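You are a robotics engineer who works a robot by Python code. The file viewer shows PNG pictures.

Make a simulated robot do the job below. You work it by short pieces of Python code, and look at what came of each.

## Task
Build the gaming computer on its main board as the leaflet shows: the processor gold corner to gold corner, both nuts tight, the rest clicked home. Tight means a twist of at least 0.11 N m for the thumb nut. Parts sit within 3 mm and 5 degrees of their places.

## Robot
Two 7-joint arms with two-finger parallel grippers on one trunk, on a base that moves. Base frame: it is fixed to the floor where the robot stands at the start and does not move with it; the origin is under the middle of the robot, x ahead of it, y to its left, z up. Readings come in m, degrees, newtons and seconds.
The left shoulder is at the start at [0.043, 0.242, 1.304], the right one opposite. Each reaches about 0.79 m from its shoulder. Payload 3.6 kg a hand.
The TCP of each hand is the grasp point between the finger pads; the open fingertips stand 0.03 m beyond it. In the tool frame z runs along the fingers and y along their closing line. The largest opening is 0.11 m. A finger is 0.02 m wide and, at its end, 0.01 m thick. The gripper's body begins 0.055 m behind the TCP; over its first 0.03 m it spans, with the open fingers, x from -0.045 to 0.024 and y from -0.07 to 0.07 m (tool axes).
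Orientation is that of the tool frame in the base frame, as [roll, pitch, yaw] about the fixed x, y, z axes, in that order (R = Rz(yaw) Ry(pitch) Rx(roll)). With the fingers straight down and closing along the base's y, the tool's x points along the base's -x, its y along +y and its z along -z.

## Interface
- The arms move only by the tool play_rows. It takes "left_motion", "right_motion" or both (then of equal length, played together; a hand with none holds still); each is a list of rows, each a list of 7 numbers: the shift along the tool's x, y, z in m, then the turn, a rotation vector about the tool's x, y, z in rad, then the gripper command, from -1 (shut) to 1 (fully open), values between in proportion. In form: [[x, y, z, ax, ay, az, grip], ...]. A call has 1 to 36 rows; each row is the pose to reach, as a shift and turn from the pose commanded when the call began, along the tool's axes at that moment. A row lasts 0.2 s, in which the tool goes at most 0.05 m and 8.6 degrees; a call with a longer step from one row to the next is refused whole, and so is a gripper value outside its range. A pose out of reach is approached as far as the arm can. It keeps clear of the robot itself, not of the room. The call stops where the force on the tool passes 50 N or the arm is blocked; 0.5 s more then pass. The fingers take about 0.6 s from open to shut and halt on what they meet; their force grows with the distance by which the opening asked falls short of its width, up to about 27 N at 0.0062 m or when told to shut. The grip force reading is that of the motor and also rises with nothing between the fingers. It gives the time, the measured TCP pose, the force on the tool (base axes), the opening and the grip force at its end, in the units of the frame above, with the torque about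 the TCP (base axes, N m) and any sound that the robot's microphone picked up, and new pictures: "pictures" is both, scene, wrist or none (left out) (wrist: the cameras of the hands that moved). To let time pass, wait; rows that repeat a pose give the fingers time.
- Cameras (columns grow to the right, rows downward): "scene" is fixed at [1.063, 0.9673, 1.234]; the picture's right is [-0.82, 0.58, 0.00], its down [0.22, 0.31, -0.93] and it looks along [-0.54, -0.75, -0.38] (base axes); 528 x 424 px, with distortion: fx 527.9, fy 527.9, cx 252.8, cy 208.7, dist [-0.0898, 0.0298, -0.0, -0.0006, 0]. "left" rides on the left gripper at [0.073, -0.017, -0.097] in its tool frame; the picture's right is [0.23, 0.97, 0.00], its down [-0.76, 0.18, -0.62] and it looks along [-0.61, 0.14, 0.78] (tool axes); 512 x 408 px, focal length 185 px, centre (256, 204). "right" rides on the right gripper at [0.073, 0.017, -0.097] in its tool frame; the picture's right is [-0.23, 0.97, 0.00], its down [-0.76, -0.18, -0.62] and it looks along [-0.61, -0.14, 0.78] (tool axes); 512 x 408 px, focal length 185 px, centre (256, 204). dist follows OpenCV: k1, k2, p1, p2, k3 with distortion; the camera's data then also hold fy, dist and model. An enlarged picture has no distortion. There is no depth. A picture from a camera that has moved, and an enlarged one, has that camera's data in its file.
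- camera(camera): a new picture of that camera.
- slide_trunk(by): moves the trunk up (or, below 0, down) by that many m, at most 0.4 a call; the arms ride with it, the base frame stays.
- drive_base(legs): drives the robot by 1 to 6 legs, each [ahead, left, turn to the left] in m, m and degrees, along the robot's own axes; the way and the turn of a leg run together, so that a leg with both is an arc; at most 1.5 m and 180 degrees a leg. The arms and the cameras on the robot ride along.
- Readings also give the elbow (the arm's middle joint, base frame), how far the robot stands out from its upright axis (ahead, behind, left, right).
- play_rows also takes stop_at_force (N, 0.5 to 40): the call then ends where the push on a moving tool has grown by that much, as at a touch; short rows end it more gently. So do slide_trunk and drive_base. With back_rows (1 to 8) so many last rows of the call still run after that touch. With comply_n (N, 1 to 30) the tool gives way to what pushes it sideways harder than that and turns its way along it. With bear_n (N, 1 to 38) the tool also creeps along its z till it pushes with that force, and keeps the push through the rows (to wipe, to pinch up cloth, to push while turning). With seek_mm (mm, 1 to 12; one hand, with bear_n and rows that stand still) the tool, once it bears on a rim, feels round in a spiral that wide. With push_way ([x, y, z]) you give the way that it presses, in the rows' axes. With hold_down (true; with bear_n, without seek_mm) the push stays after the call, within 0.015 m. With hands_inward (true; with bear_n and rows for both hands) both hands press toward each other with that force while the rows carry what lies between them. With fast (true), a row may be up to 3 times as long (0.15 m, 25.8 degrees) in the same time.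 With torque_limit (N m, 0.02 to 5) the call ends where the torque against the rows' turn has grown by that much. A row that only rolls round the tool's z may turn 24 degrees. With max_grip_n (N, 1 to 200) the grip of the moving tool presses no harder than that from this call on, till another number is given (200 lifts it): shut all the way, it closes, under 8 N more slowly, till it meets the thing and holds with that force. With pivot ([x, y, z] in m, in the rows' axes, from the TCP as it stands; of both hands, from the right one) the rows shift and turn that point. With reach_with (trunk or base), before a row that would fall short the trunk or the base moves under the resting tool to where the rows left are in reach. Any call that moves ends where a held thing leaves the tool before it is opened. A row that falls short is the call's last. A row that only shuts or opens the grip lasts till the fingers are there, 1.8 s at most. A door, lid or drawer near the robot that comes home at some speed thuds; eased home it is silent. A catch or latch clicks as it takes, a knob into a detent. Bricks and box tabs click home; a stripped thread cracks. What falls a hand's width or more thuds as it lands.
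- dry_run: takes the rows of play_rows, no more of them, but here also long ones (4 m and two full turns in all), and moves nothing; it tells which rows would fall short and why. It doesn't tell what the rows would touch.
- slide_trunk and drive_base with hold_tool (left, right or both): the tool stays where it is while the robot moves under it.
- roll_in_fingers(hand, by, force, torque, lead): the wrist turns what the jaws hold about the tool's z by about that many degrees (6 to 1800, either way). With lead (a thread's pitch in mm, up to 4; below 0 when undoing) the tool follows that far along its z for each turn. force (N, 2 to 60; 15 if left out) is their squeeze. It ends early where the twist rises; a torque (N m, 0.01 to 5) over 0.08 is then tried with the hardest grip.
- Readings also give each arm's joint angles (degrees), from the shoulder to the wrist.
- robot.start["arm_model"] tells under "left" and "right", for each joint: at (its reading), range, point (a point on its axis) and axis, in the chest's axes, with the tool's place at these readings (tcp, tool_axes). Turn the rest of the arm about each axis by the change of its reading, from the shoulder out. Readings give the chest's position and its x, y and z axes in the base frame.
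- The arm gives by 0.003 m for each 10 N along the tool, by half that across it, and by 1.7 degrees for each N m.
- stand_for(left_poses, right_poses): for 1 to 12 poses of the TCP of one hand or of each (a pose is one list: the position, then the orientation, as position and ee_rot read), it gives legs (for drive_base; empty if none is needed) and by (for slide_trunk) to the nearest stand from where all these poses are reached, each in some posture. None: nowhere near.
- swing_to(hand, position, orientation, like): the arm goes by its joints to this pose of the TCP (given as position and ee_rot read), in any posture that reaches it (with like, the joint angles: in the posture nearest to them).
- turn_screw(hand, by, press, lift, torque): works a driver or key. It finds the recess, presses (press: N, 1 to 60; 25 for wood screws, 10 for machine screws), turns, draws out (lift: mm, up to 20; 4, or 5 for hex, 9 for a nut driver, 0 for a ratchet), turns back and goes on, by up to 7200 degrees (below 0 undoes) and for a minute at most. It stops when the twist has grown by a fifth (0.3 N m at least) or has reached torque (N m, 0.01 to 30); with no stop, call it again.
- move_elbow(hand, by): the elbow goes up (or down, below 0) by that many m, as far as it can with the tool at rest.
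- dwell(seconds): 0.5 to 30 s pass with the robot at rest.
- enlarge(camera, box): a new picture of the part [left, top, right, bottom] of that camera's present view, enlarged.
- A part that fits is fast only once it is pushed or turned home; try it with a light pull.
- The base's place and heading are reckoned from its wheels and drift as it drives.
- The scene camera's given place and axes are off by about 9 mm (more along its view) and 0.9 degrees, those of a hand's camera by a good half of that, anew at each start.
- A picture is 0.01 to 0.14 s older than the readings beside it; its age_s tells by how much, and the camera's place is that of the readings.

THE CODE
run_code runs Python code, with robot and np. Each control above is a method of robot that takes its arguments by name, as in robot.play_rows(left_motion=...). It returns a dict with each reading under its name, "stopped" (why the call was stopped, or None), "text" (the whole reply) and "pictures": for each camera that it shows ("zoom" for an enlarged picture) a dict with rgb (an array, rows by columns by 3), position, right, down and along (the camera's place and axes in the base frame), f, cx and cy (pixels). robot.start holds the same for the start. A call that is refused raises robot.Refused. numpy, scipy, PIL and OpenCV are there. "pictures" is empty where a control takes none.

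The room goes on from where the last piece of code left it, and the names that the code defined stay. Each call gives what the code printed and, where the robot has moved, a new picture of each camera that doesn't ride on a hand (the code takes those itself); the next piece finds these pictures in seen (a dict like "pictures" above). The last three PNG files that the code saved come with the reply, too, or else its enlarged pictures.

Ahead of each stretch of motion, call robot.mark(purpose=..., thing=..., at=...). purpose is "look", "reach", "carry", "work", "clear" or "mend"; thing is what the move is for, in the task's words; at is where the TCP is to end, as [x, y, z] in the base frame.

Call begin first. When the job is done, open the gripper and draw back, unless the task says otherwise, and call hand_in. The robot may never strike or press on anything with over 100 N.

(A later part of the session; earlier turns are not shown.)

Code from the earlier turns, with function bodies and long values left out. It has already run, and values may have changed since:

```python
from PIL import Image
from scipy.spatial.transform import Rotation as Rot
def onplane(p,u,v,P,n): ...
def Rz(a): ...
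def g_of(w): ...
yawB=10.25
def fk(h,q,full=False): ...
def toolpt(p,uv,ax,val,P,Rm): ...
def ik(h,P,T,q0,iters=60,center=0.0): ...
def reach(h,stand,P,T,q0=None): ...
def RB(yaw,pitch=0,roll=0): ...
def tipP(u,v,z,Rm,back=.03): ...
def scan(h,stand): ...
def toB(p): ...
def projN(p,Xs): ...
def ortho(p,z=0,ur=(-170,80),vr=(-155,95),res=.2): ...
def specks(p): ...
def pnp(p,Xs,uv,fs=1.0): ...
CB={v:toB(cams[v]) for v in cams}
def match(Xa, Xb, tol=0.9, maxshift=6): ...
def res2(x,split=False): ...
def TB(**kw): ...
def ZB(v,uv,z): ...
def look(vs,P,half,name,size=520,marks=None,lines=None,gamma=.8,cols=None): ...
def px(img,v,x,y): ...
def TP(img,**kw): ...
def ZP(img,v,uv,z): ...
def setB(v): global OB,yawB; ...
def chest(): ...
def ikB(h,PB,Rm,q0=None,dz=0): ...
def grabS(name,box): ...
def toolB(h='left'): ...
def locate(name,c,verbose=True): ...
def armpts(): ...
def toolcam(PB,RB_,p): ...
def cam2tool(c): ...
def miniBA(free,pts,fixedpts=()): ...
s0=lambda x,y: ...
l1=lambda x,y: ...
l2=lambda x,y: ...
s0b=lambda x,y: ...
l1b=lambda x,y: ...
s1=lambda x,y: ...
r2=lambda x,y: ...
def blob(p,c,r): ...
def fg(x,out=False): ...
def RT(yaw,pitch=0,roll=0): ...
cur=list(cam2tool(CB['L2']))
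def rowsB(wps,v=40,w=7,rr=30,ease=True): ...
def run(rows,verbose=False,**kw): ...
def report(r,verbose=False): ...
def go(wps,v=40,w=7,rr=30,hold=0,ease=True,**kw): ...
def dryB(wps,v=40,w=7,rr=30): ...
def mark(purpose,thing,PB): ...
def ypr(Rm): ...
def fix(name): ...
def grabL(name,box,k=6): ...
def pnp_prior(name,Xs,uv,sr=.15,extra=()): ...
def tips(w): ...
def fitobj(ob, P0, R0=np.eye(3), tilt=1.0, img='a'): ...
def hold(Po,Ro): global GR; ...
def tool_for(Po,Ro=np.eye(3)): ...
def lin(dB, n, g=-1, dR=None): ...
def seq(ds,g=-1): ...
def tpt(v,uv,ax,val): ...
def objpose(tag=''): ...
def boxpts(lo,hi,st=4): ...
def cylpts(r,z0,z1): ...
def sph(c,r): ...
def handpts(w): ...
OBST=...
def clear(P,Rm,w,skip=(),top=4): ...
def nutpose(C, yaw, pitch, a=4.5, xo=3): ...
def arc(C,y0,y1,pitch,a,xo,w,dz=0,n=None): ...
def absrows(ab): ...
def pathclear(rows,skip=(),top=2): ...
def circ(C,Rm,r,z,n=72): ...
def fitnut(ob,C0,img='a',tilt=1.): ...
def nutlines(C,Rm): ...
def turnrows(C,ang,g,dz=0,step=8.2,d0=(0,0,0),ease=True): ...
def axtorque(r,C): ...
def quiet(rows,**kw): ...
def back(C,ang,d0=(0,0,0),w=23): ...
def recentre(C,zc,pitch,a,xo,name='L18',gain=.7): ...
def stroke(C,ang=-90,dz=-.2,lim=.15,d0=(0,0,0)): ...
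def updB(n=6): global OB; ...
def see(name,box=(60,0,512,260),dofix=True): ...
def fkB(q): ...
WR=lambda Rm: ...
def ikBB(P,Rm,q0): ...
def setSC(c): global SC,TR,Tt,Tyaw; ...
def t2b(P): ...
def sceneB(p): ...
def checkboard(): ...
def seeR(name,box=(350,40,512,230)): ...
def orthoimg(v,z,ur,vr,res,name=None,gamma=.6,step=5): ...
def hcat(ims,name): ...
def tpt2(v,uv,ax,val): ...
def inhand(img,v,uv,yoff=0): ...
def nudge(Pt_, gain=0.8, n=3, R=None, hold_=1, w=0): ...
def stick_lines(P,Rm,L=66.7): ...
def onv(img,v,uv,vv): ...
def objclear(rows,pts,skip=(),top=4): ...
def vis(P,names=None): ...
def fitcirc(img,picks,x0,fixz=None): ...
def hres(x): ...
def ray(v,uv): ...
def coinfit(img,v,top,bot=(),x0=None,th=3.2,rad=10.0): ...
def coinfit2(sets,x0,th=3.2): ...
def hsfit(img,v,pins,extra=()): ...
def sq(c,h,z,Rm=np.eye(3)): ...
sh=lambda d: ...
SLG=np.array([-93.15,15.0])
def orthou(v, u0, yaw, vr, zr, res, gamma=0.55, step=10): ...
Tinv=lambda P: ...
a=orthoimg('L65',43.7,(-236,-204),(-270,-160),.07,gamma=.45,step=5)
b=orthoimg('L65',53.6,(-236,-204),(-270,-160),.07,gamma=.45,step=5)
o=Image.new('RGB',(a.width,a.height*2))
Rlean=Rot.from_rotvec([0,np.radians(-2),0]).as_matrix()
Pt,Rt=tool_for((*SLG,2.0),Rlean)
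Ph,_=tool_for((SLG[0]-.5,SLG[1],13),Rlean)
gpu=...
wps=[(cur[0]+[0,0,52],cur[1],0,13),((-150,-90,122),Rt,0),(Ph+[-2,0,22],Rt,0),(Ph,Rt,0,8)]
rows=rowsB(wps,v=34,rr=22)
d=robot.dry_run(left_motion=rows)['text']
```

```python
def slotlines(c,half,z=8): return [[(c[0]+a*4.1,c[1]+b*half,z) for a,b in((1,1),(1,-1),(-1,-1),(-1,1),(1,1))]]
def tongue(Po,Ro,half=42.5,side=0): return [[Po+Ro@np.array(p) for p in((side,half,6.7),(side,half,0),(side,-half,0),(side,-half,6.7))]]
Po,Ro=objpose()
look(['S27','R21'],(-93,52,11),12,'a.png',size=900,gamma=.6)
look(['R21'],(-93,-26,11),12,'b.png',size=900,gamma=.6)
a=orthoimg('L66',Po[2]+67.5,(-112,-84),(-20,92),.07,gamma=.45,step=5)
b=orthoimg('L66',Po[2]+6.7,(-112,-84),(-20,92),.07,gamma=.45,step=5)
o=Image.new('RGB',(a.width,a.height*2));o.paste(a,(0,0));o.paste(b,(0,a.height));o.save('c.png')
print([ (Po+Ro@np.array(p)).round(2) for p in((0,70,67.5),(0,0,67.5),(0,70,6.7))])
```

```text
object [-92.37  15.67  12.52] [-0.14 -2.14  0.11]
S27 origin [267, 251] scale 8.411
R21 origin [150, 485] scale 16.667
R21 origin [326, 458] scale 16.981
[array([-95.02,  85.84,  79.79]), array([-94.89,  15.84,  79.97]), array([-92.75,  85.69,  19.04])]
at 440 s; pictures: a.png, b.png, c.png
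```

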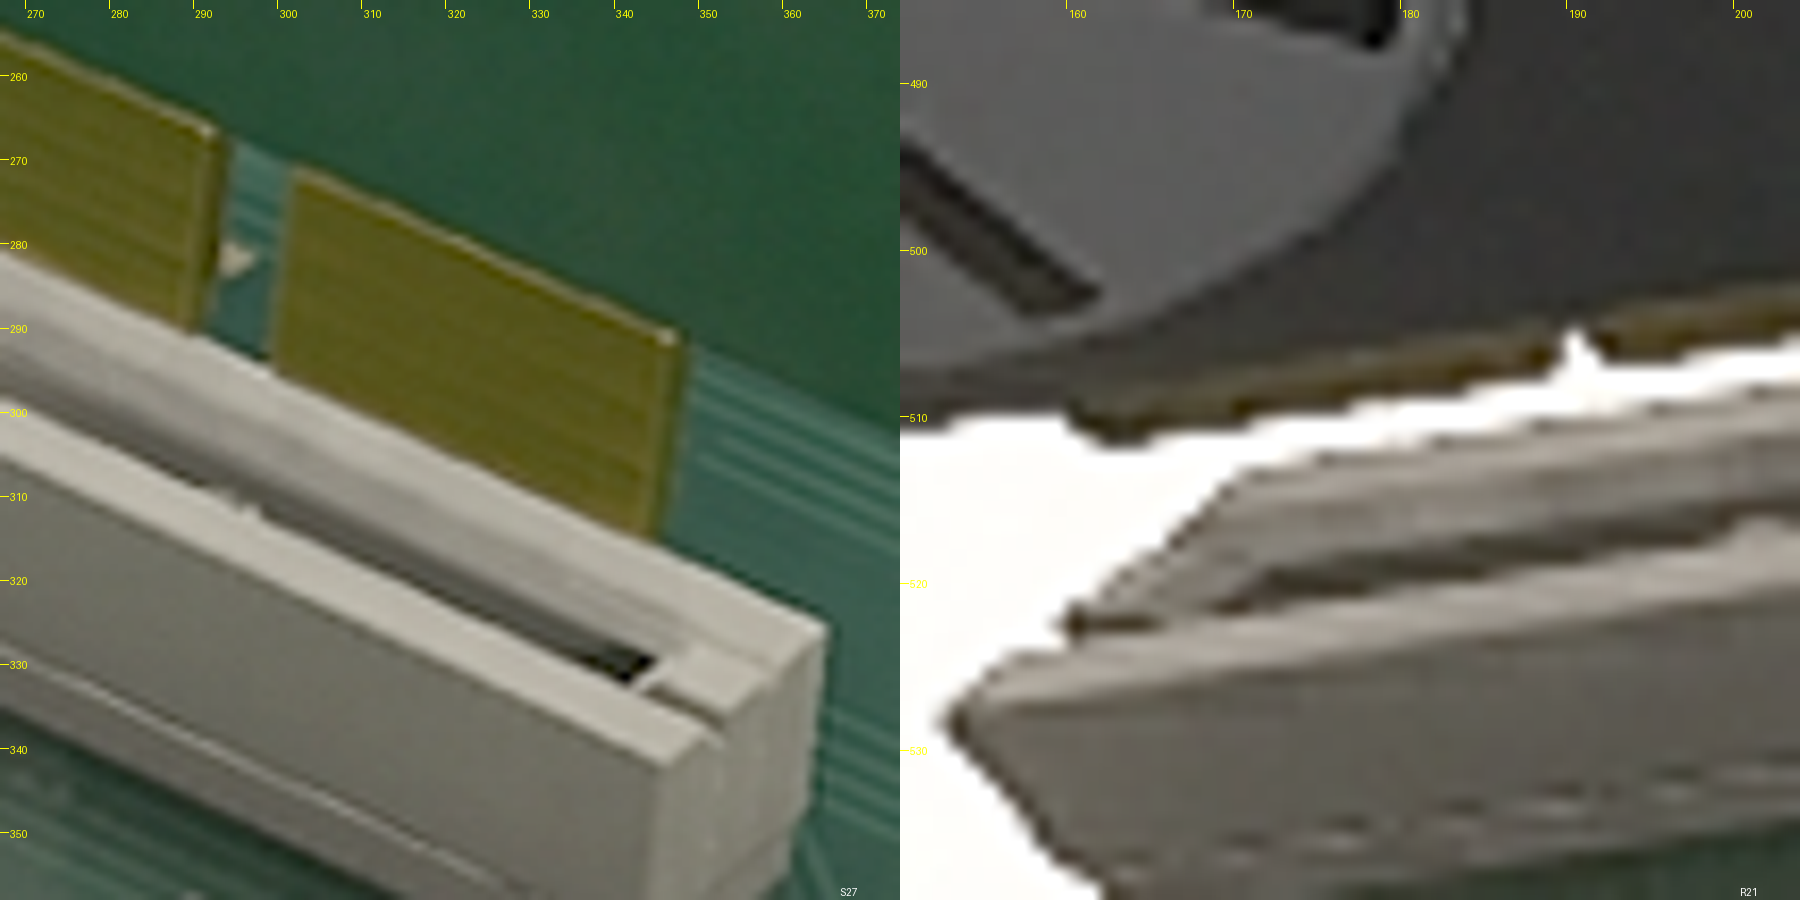

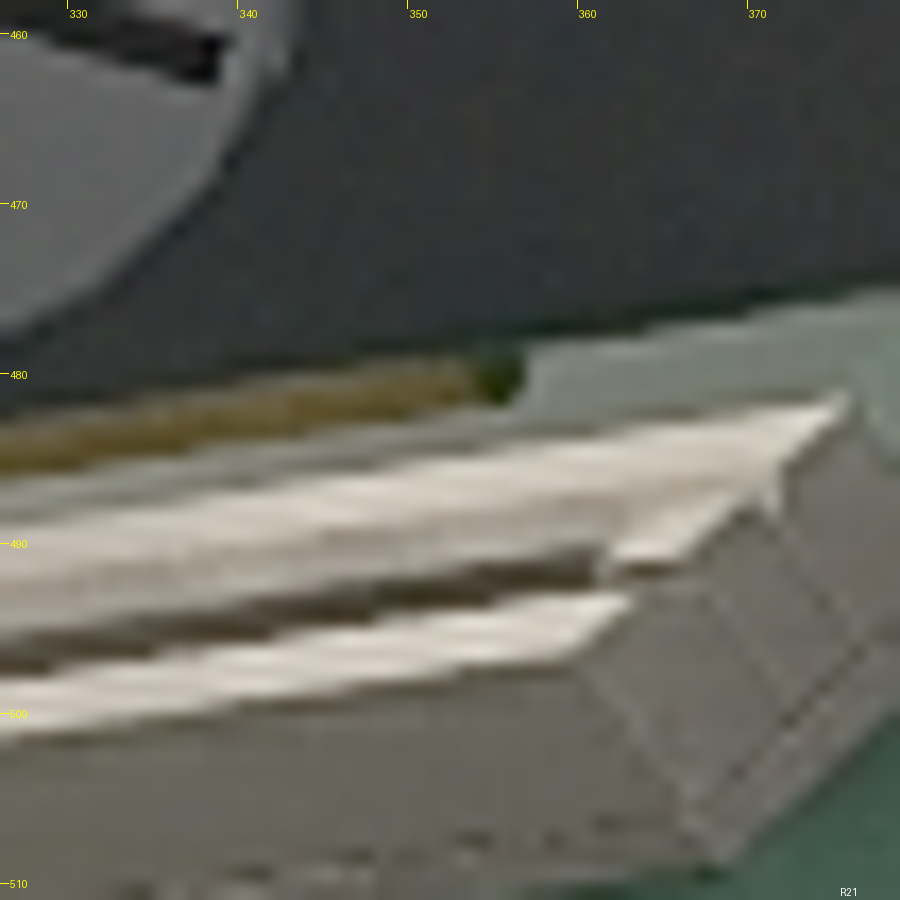

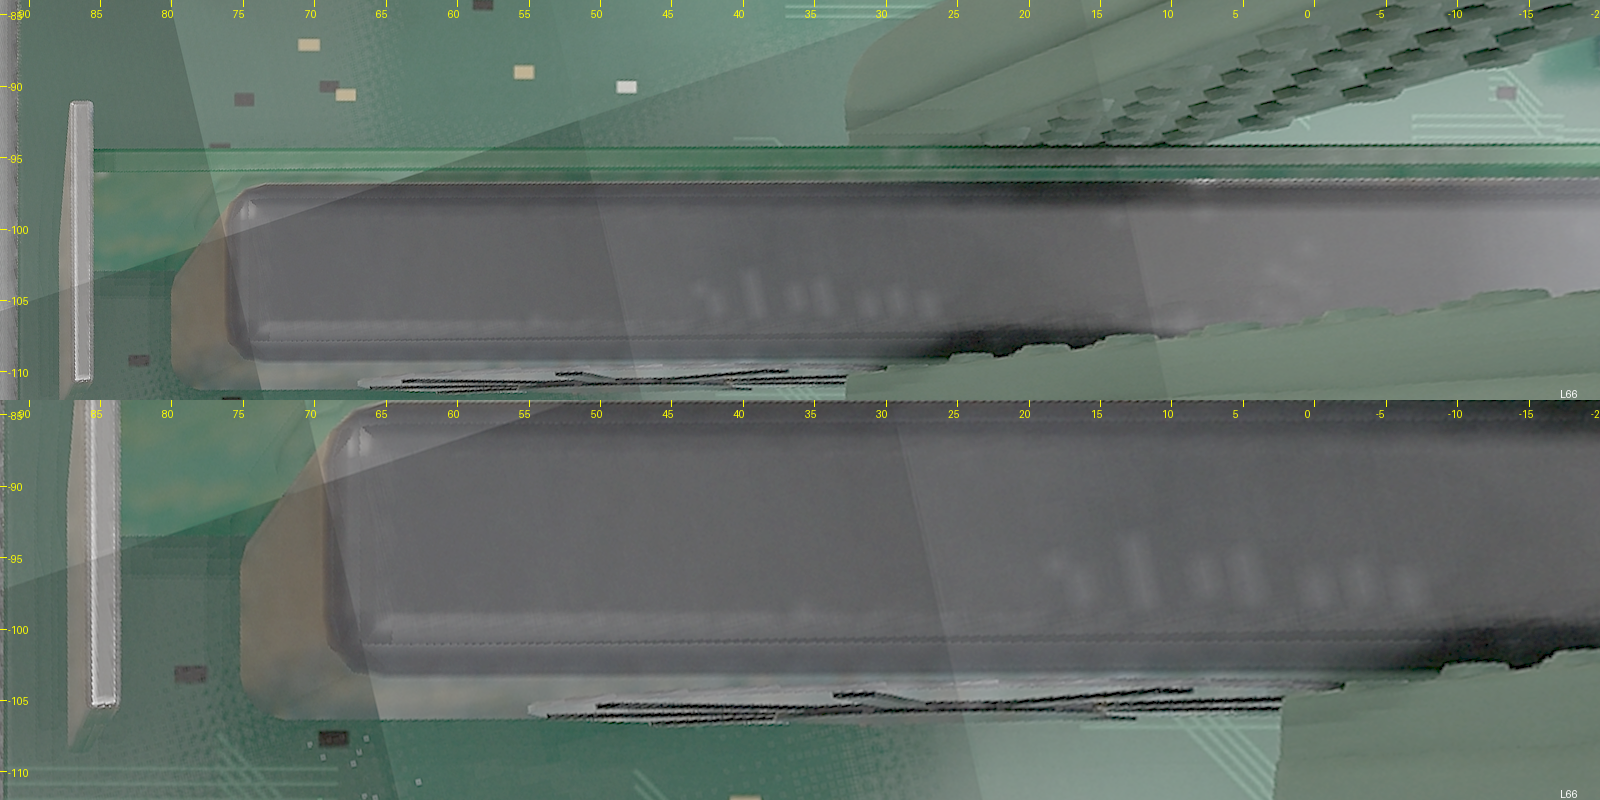

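```python
onu=lambda img,v,uv,uu:onplane(CB[v],*px(img,v,*uv),np.array([uu,0,0.]),np.array([1.,0,0])).round(2)
print('S slot corners',ZP('a','S27',(665,768),8).round(2),ZP('a','S27',(828,630),8).round(2))
print('S tongue',[onu('a','S27',x,-91.62) for x in((643,540),(272,372),(183,333))],onu('a','S27',(665,338),-91.87))
print('R slot corners',ZP('a','R21',(950,715),8).round(2),ZP('a','R21',(1238,472),8).round(2),ZP('b','R21',(575,662),8).round(2),ZP('b','R21',(850,397),8).round(2))
print('R tongue',onu('a','R21',(1105,447),-93.25),onu('b','R21',(495,407),-93.1),onu('a','R21',(1560,372),-93.2),onu('a','R21',(1612,367),-93.2))
```

```text
S slot corners [-88.36  61.24   8.  ] [-96.7   61.24   8.  ]
S tongue [array([-91.62,  58.27,  12.01]), array([-91.62,  47.16,  11.94]), array([-91.62,  44.46,  11.88])] [-91.87  58.13  18.15]
R slot corners [-97.2   60.01   8.  ] [-89.26  60.8    8.  ] [-97.77 -31.39   8.  ] [-89.02 -30.77   8.  ]
R tongue [-93.25  57.28  12.71] [-93.1  -27.65  12.73] [-93.2   45.24  12.84] [-93.2   43.93  12.74]
at 440 s; pictures: none, as the robot has not moved
```

```python
nudge((SLG[0],SLG[1]+.1,9.5),gain=.7,R=Rlean)
see('L67');objpose()
grabS('S28',[330,280,430,365]);look(['S28'],(-93,52,11),12,'a.png',size=700,gamma=.6)
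```

```text
t 440.6 stopped: None | read [-103.7   15.2   91.9] est [-102.4   14.8   92.5] F [ 0.   0.  -2.1] T [0.03 0.01 0.  ] w 0.0141 gf 27.1 q [49.3, 79.9, -82.5, 106.2, 86.8, -67.0, -8.1] elbow [-249.  216.  440.]
L67 specks 32 median err 0.10 spread [209. 206.]
seen [-102.73   15.15   93.48] [-89.7   -0.11  -2.03] est was [-102.41   14.77   92.46] [-89.76  -0.18  -1.91]
 object [-93.06  15.56  10.54] [-0.11 -2.16  0.1 ]
S28 origin [267, 251] scale 6.542
at 441 s; pictures: scene, a.png
```

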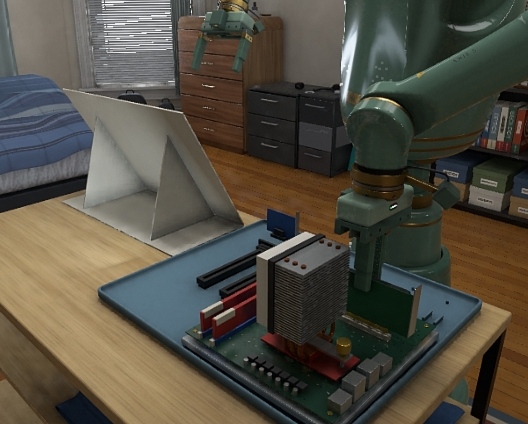

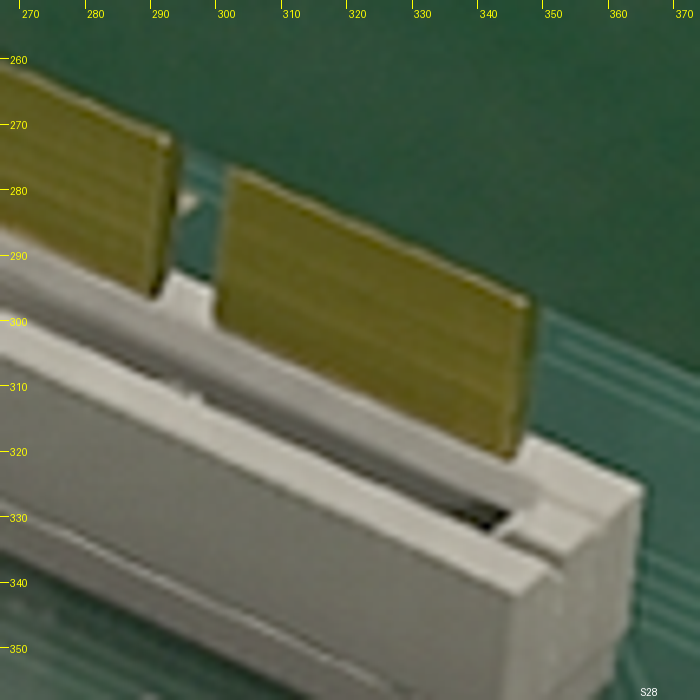

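```python
nudge((SLG[0],SLG[1]+.05,8.2),gain=.9,R=Rlean)
see('L68');objpose()
grabS('S29',[330,280,430,365]);look(['S29'],(-93,52,11),12,'a.png',size=700,gamma=.6)
```

```text
t 441.5 stopped: None | read [-104.2   14.6   89.9] est [-102.6   14.6   91.2] F [0.8 1.1 1.6] T [ 0.13 -0.06 -0.04] w 0.0141 gf 26.8 q [49.2, 79.4, -82.5, 105.7, 87.0, -67.4, -8.3] elbow [-248.  210.  438.]
L68 specks 34 median err 0.12 spread [209. 206.]
seen [-102.7    14.31   91.48] [-89.96  -0.37  -1.73] est was [-102.6    14.56   91.16] [-89.79  -0.21  -1.89]
 object [-93.47  15.05   8.5 ] [ 0.14 -1.85 -0.17]
S29 origin [267, 251] scale 6.542
at 442 s; pictures: scene, a.png
```

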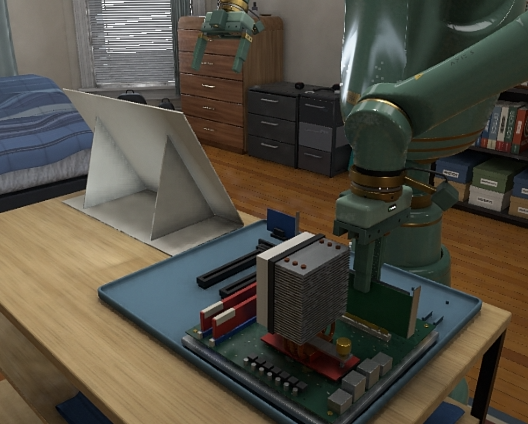

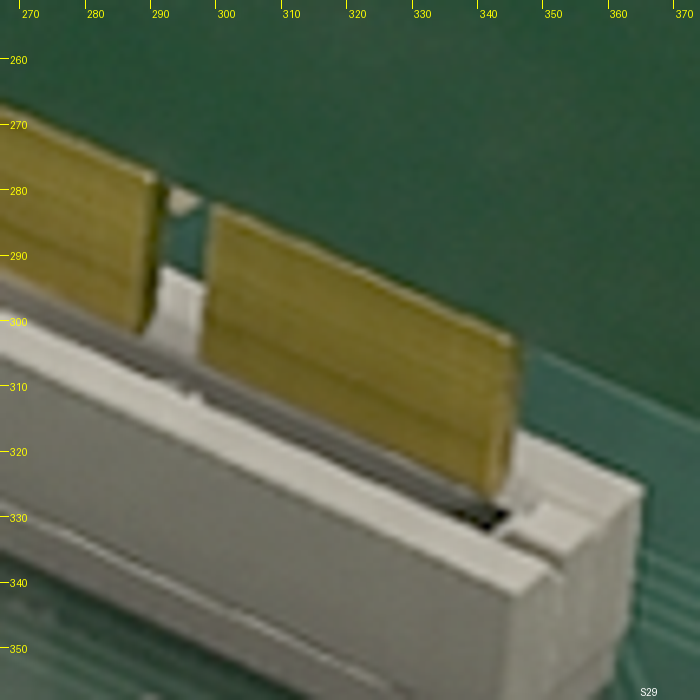

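```python
mark('work','graphics card',cur[0]+[0,0,-6.5])
r=run(seq([(0.2,0,-.5)]*10),bear_n=24)
see('L69');objpose();print(clear(*cur,15,skip=('gpuT','gpuBr')))
grabS('S30',[330,280,430,365]);look(['S30'],(-93,40,15),40,'a.png',size=900,gamma=.6)
```

```text
(pose taken from the reading)
t 443.7 stopped: None | read [-104.5   12.1   84.7] est [-104.5   12.1   84.7] F [-3.   0.8 21. ] T [ 0.01 -0.01 -0.01] w 0.0141 gf 27.6 q [48.5, 78.8, -82.5, 104.7, 86.2, -65.9, -8.9] elbow [-248.  206.  434.]
heard: snap
L69 specks 32 median err 0.12 spread [199. 193.]
seen [-103.11   13.42   85.97] [-89.99   0.01  -2.07] est was [-104.46   12.09   84.71] [-89.54   0.1   -2.  ]
 object [-93.38  13.61   3.04] [-0.23 -2.2  -0.19]
[(3.4, 'body', 'fins'), (7.9, 'body', 'frN'), (7.9, 'body', 'frT'), (11.8, 'body', 'fan')]
S30 origin [98, 90] scale 2.542
at 444 s; pictures: scene, a.png
```

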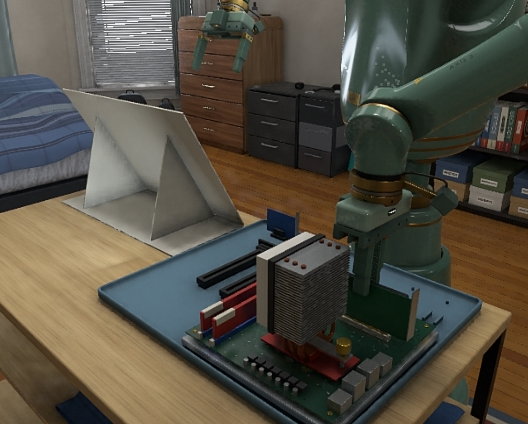

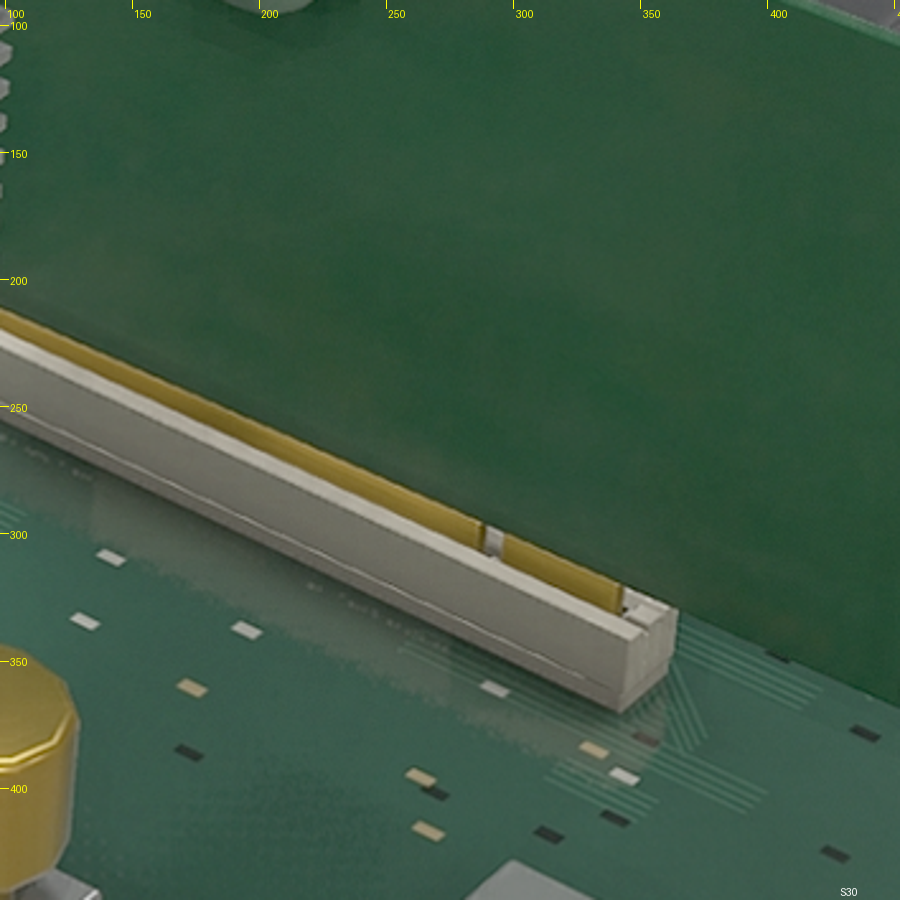

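```python
P0=cur[0].copy()
d=22/2.6+2.6
r=quiet([[0,0,-d*s/1000,0,0,0,-1] for s in(.25,.5,.75,1,1,1)]);Fm=Rz(-yawB)@r['left_mean force'];print(d,Fm)
cur[0]=P0
see('L70');objpose()
grabS('S31',[330,260,440,365]);seeR('R22',box=(380,40,512,200))
a=orthoimg('L70',70.5,(-112,-84),(-20,92),.07,gamma=.45,step=5)
b=orthoimg('L70',9.7,(-112,-84),(-20,92),.07,gamma=.45,step=5)
o=Image.new('RGB',(a.width,a.height*2));o.paste(a,(0,0));o.paste(b,(0,a.height));o.save('c.png')
orthou('S31',-92.55,0,(-10,95),(0,30),.06).save('a.png')
look(['R22'],(-95,0,35),85,'b.png',size=1100,gamma=.55)
```

```text
11.061538461538461 [ 2.3006 -1.9048 -7.03  ]
L70 specks 32 median err 0.12 spread [199. 193.]
seen [-102.64   13.5    86.04] [-90.02   0.06  -1.71] est was [-103.11   13.42   85.97] [-89.99   0.01  -2.07]
 object [-93.44  13.61   3.05] [-0.29 -1.84 -0.22]
R22 specks 20 median err 0.07 spread [116. 113.]
R22 origin [61, 263] scale 2.813
at 445 s; pictures: scene, c.png, a.png, b.png
```

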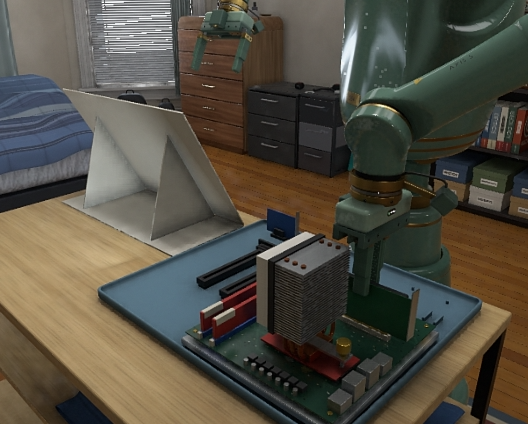

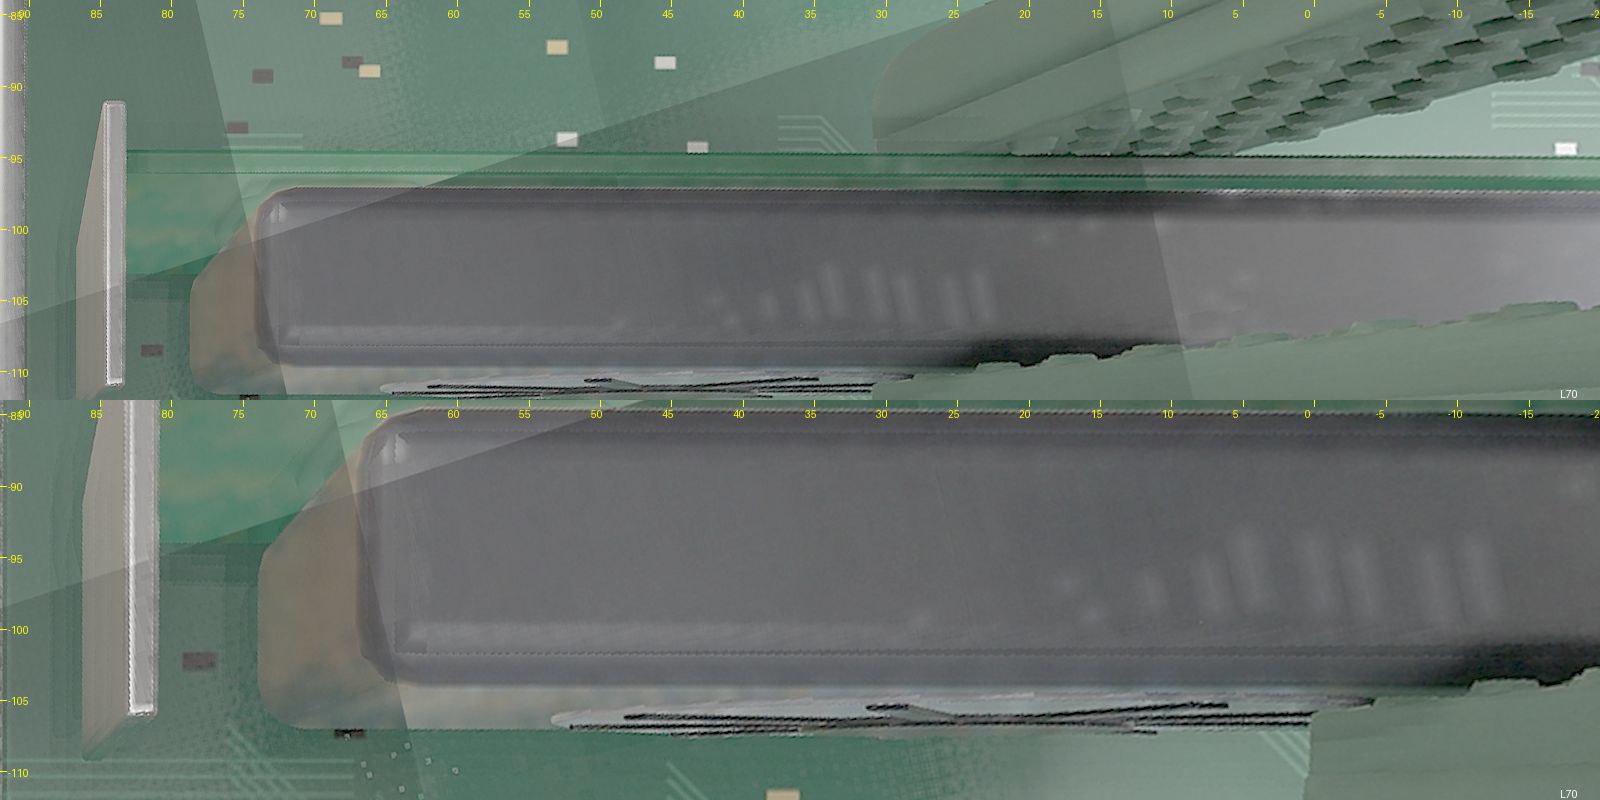

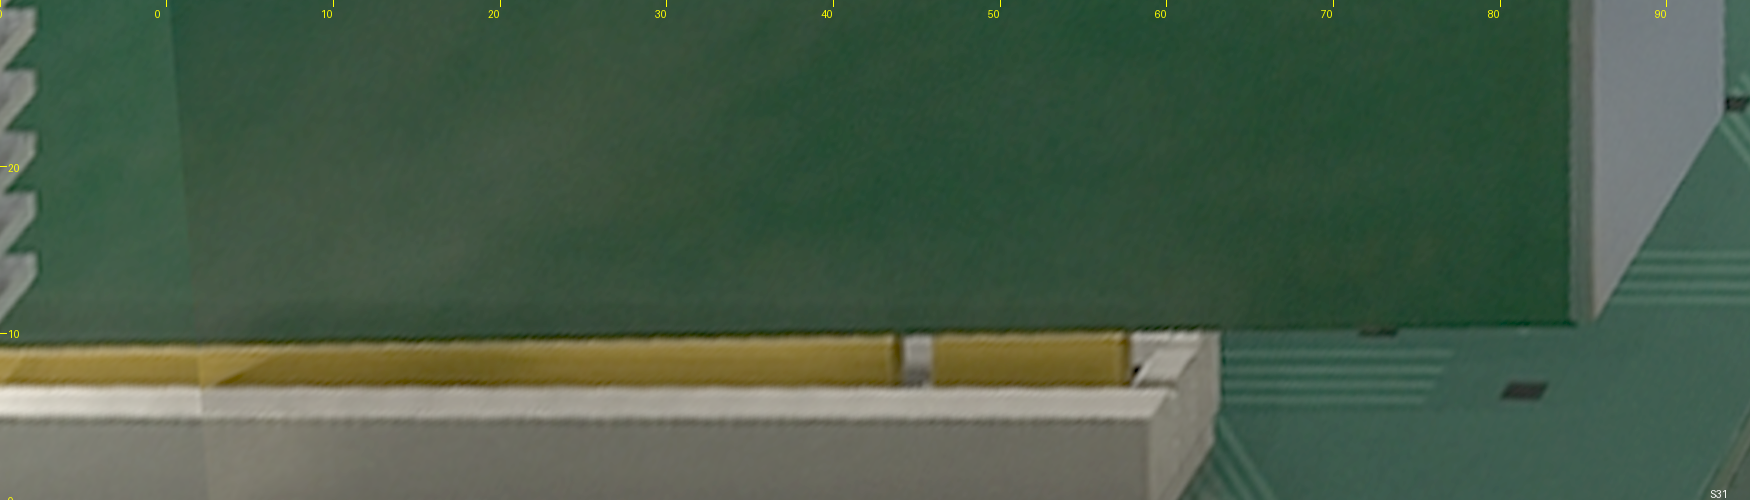

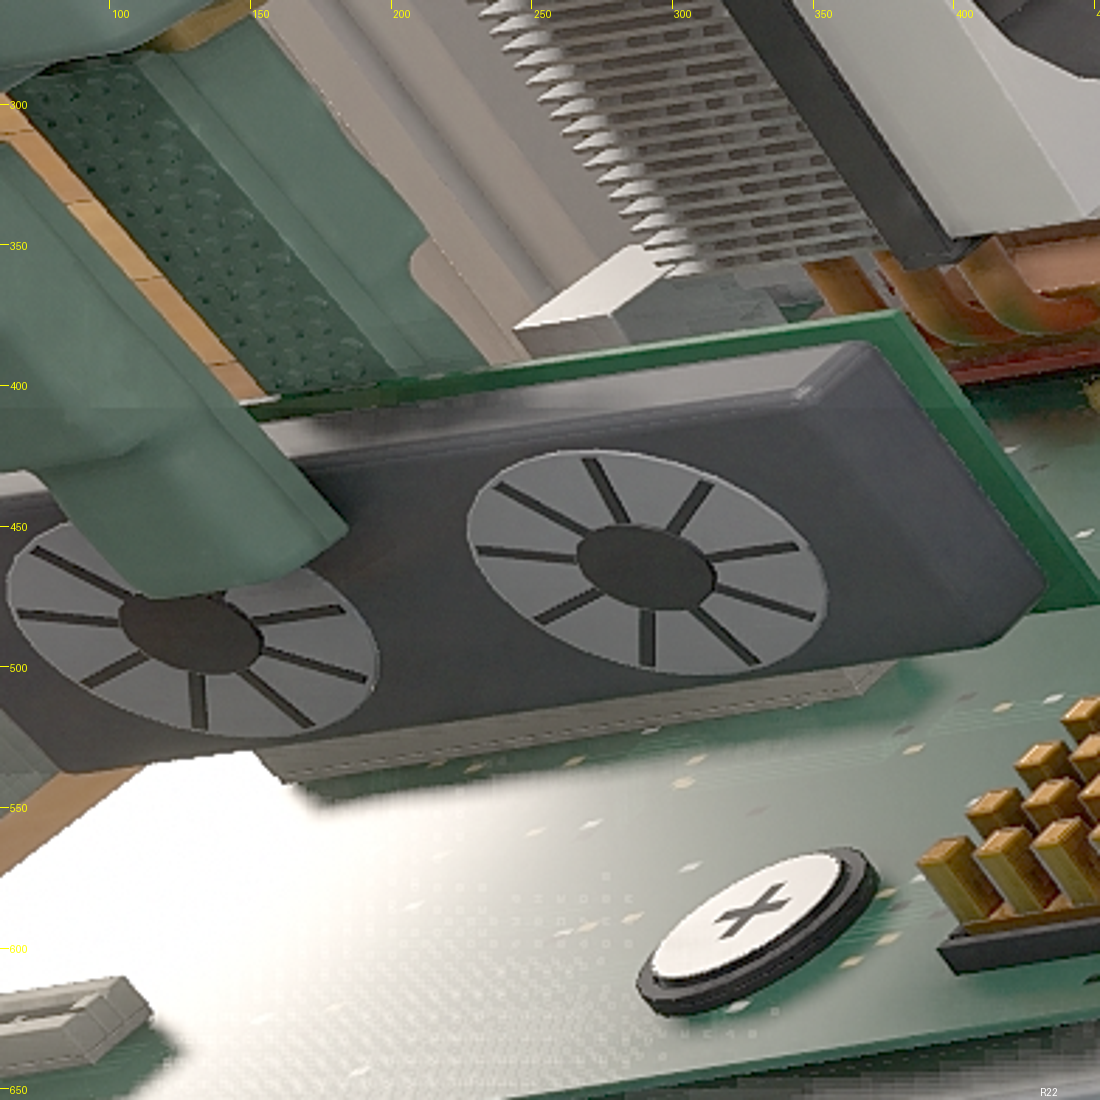

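```python
look(['L47','L63','R17'],(-62,-102.5,33),9,'a.png',size=620,gamma=.6)
look(['L47','L63','R17'],(-62,-126,33),9,'b.png',size=620,gamma=.6)
grabS('S32',[180,270,290,360]);look(['S32','S24'],(55,-112,20),30,'c.png',size=800,gamma=.5)
```

```text
L47 origin [1614, 1825] scale 1.308
L63 origin [824, 295] scale 4.052
R17 origin [537, 351] scale 16.316
L47 origin [1862, 1178] scale 1.685
L63 origin [935, 162] scale 4.493
R17 origin [587, 343] scale 16.316
S32 origin [84, 186] scale 2.952
S24 origin [84, 186] scale 2.952
at 445 s; pictures: a.png, b.png, c.png
```

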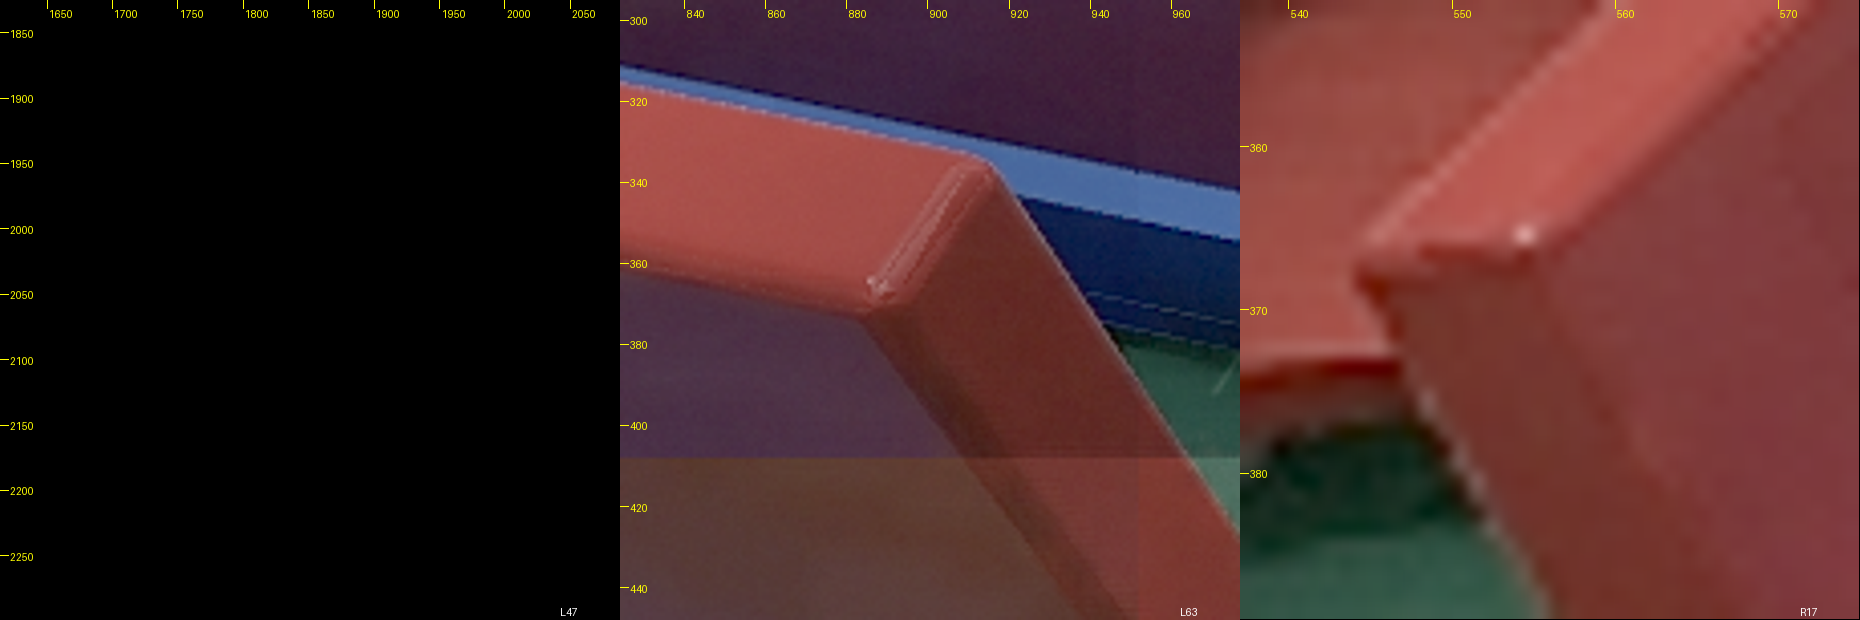

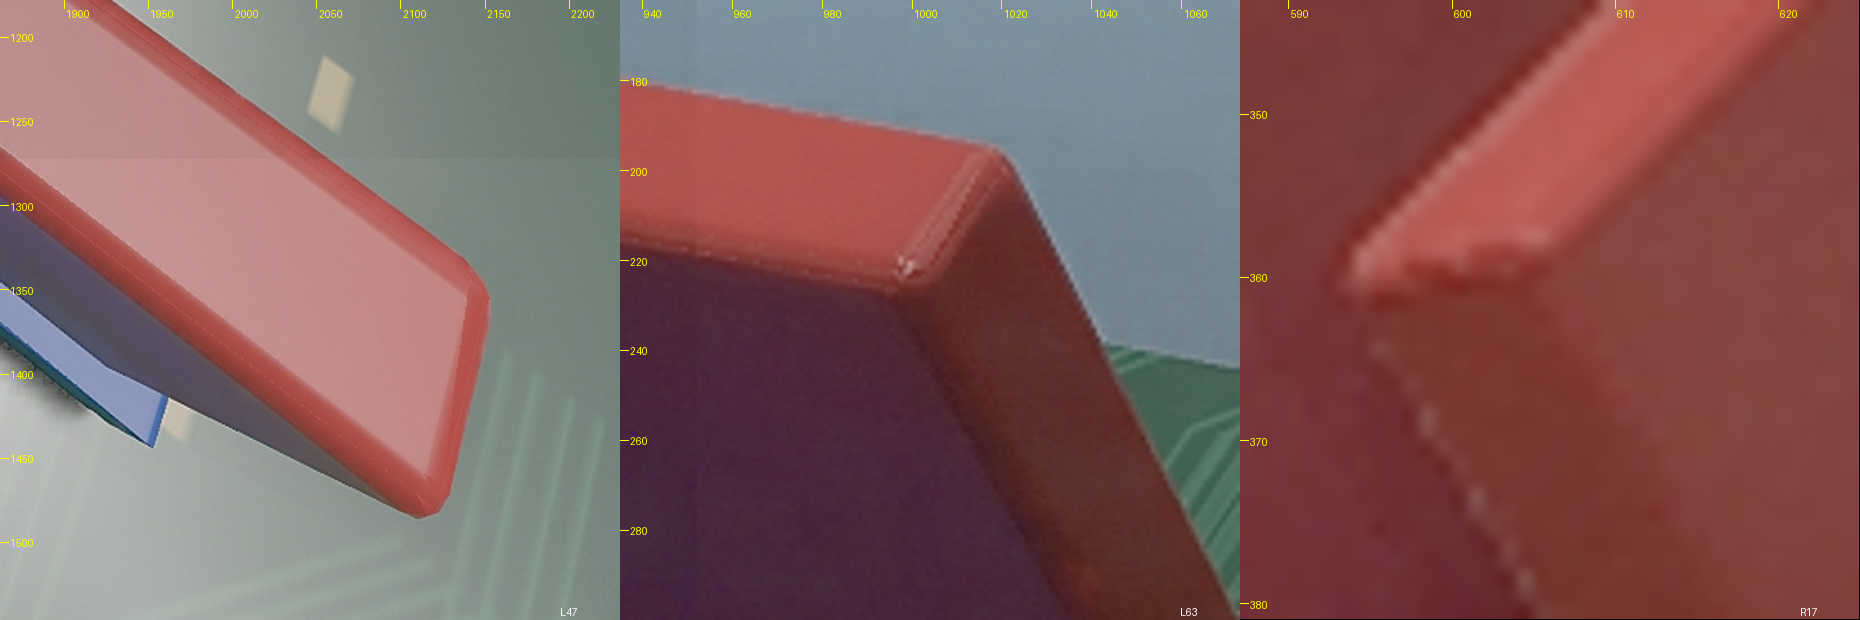

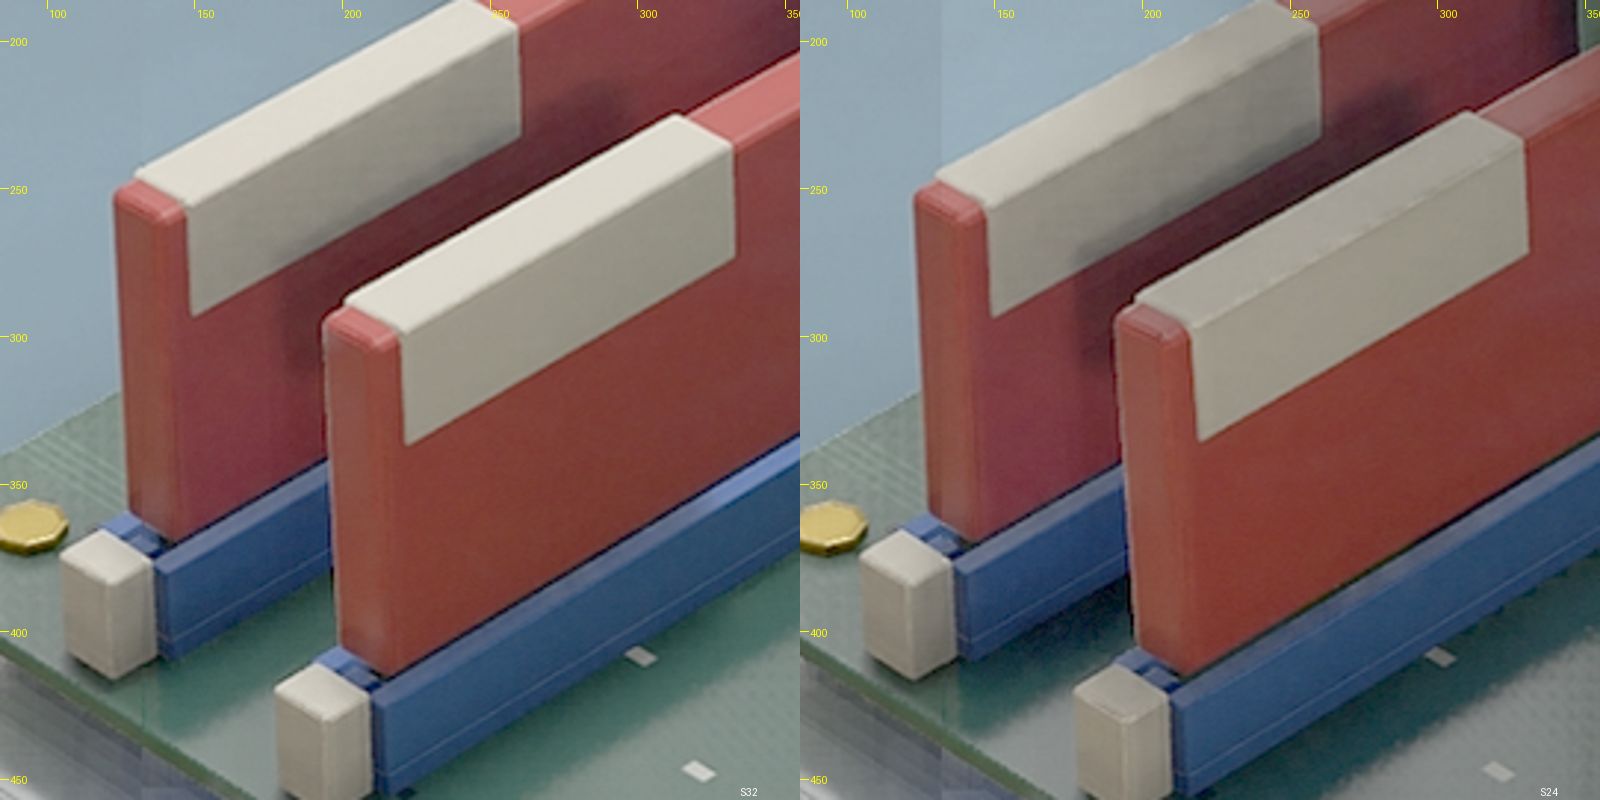

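```python
def orthoP(v,P0_,yaw,vr,zr,res,gamma=.55,step=5):
    u0=P0_[0]+(P0_[1]+245)*np.tan(np.radians(yaw));return orthou(v,u0,yaw,vr,zr,res,gamma,step)
a=orthoimg('L65',29.7,(-288,-266),(-326,-242),.06,gamma=.6,step=5);a.save('a.png')
ims=[orthoP('R17',(-276.0,-321.4),-.6,(-326,-242),(-28,44),.09),orthoP('L65',(-274.4,-321.4),-.6,(-326,-242),(-28,44),.09)]
hcat(ims,'b.png')
grabS('S33',[255,200,310,250]);orthoP('S33',(-274.4,-321.4),-.6,(-326,-242),(-28,44),.09).save('c.png')
```

```text
at 445 s; pictures: a.png, b.png, c.png
```

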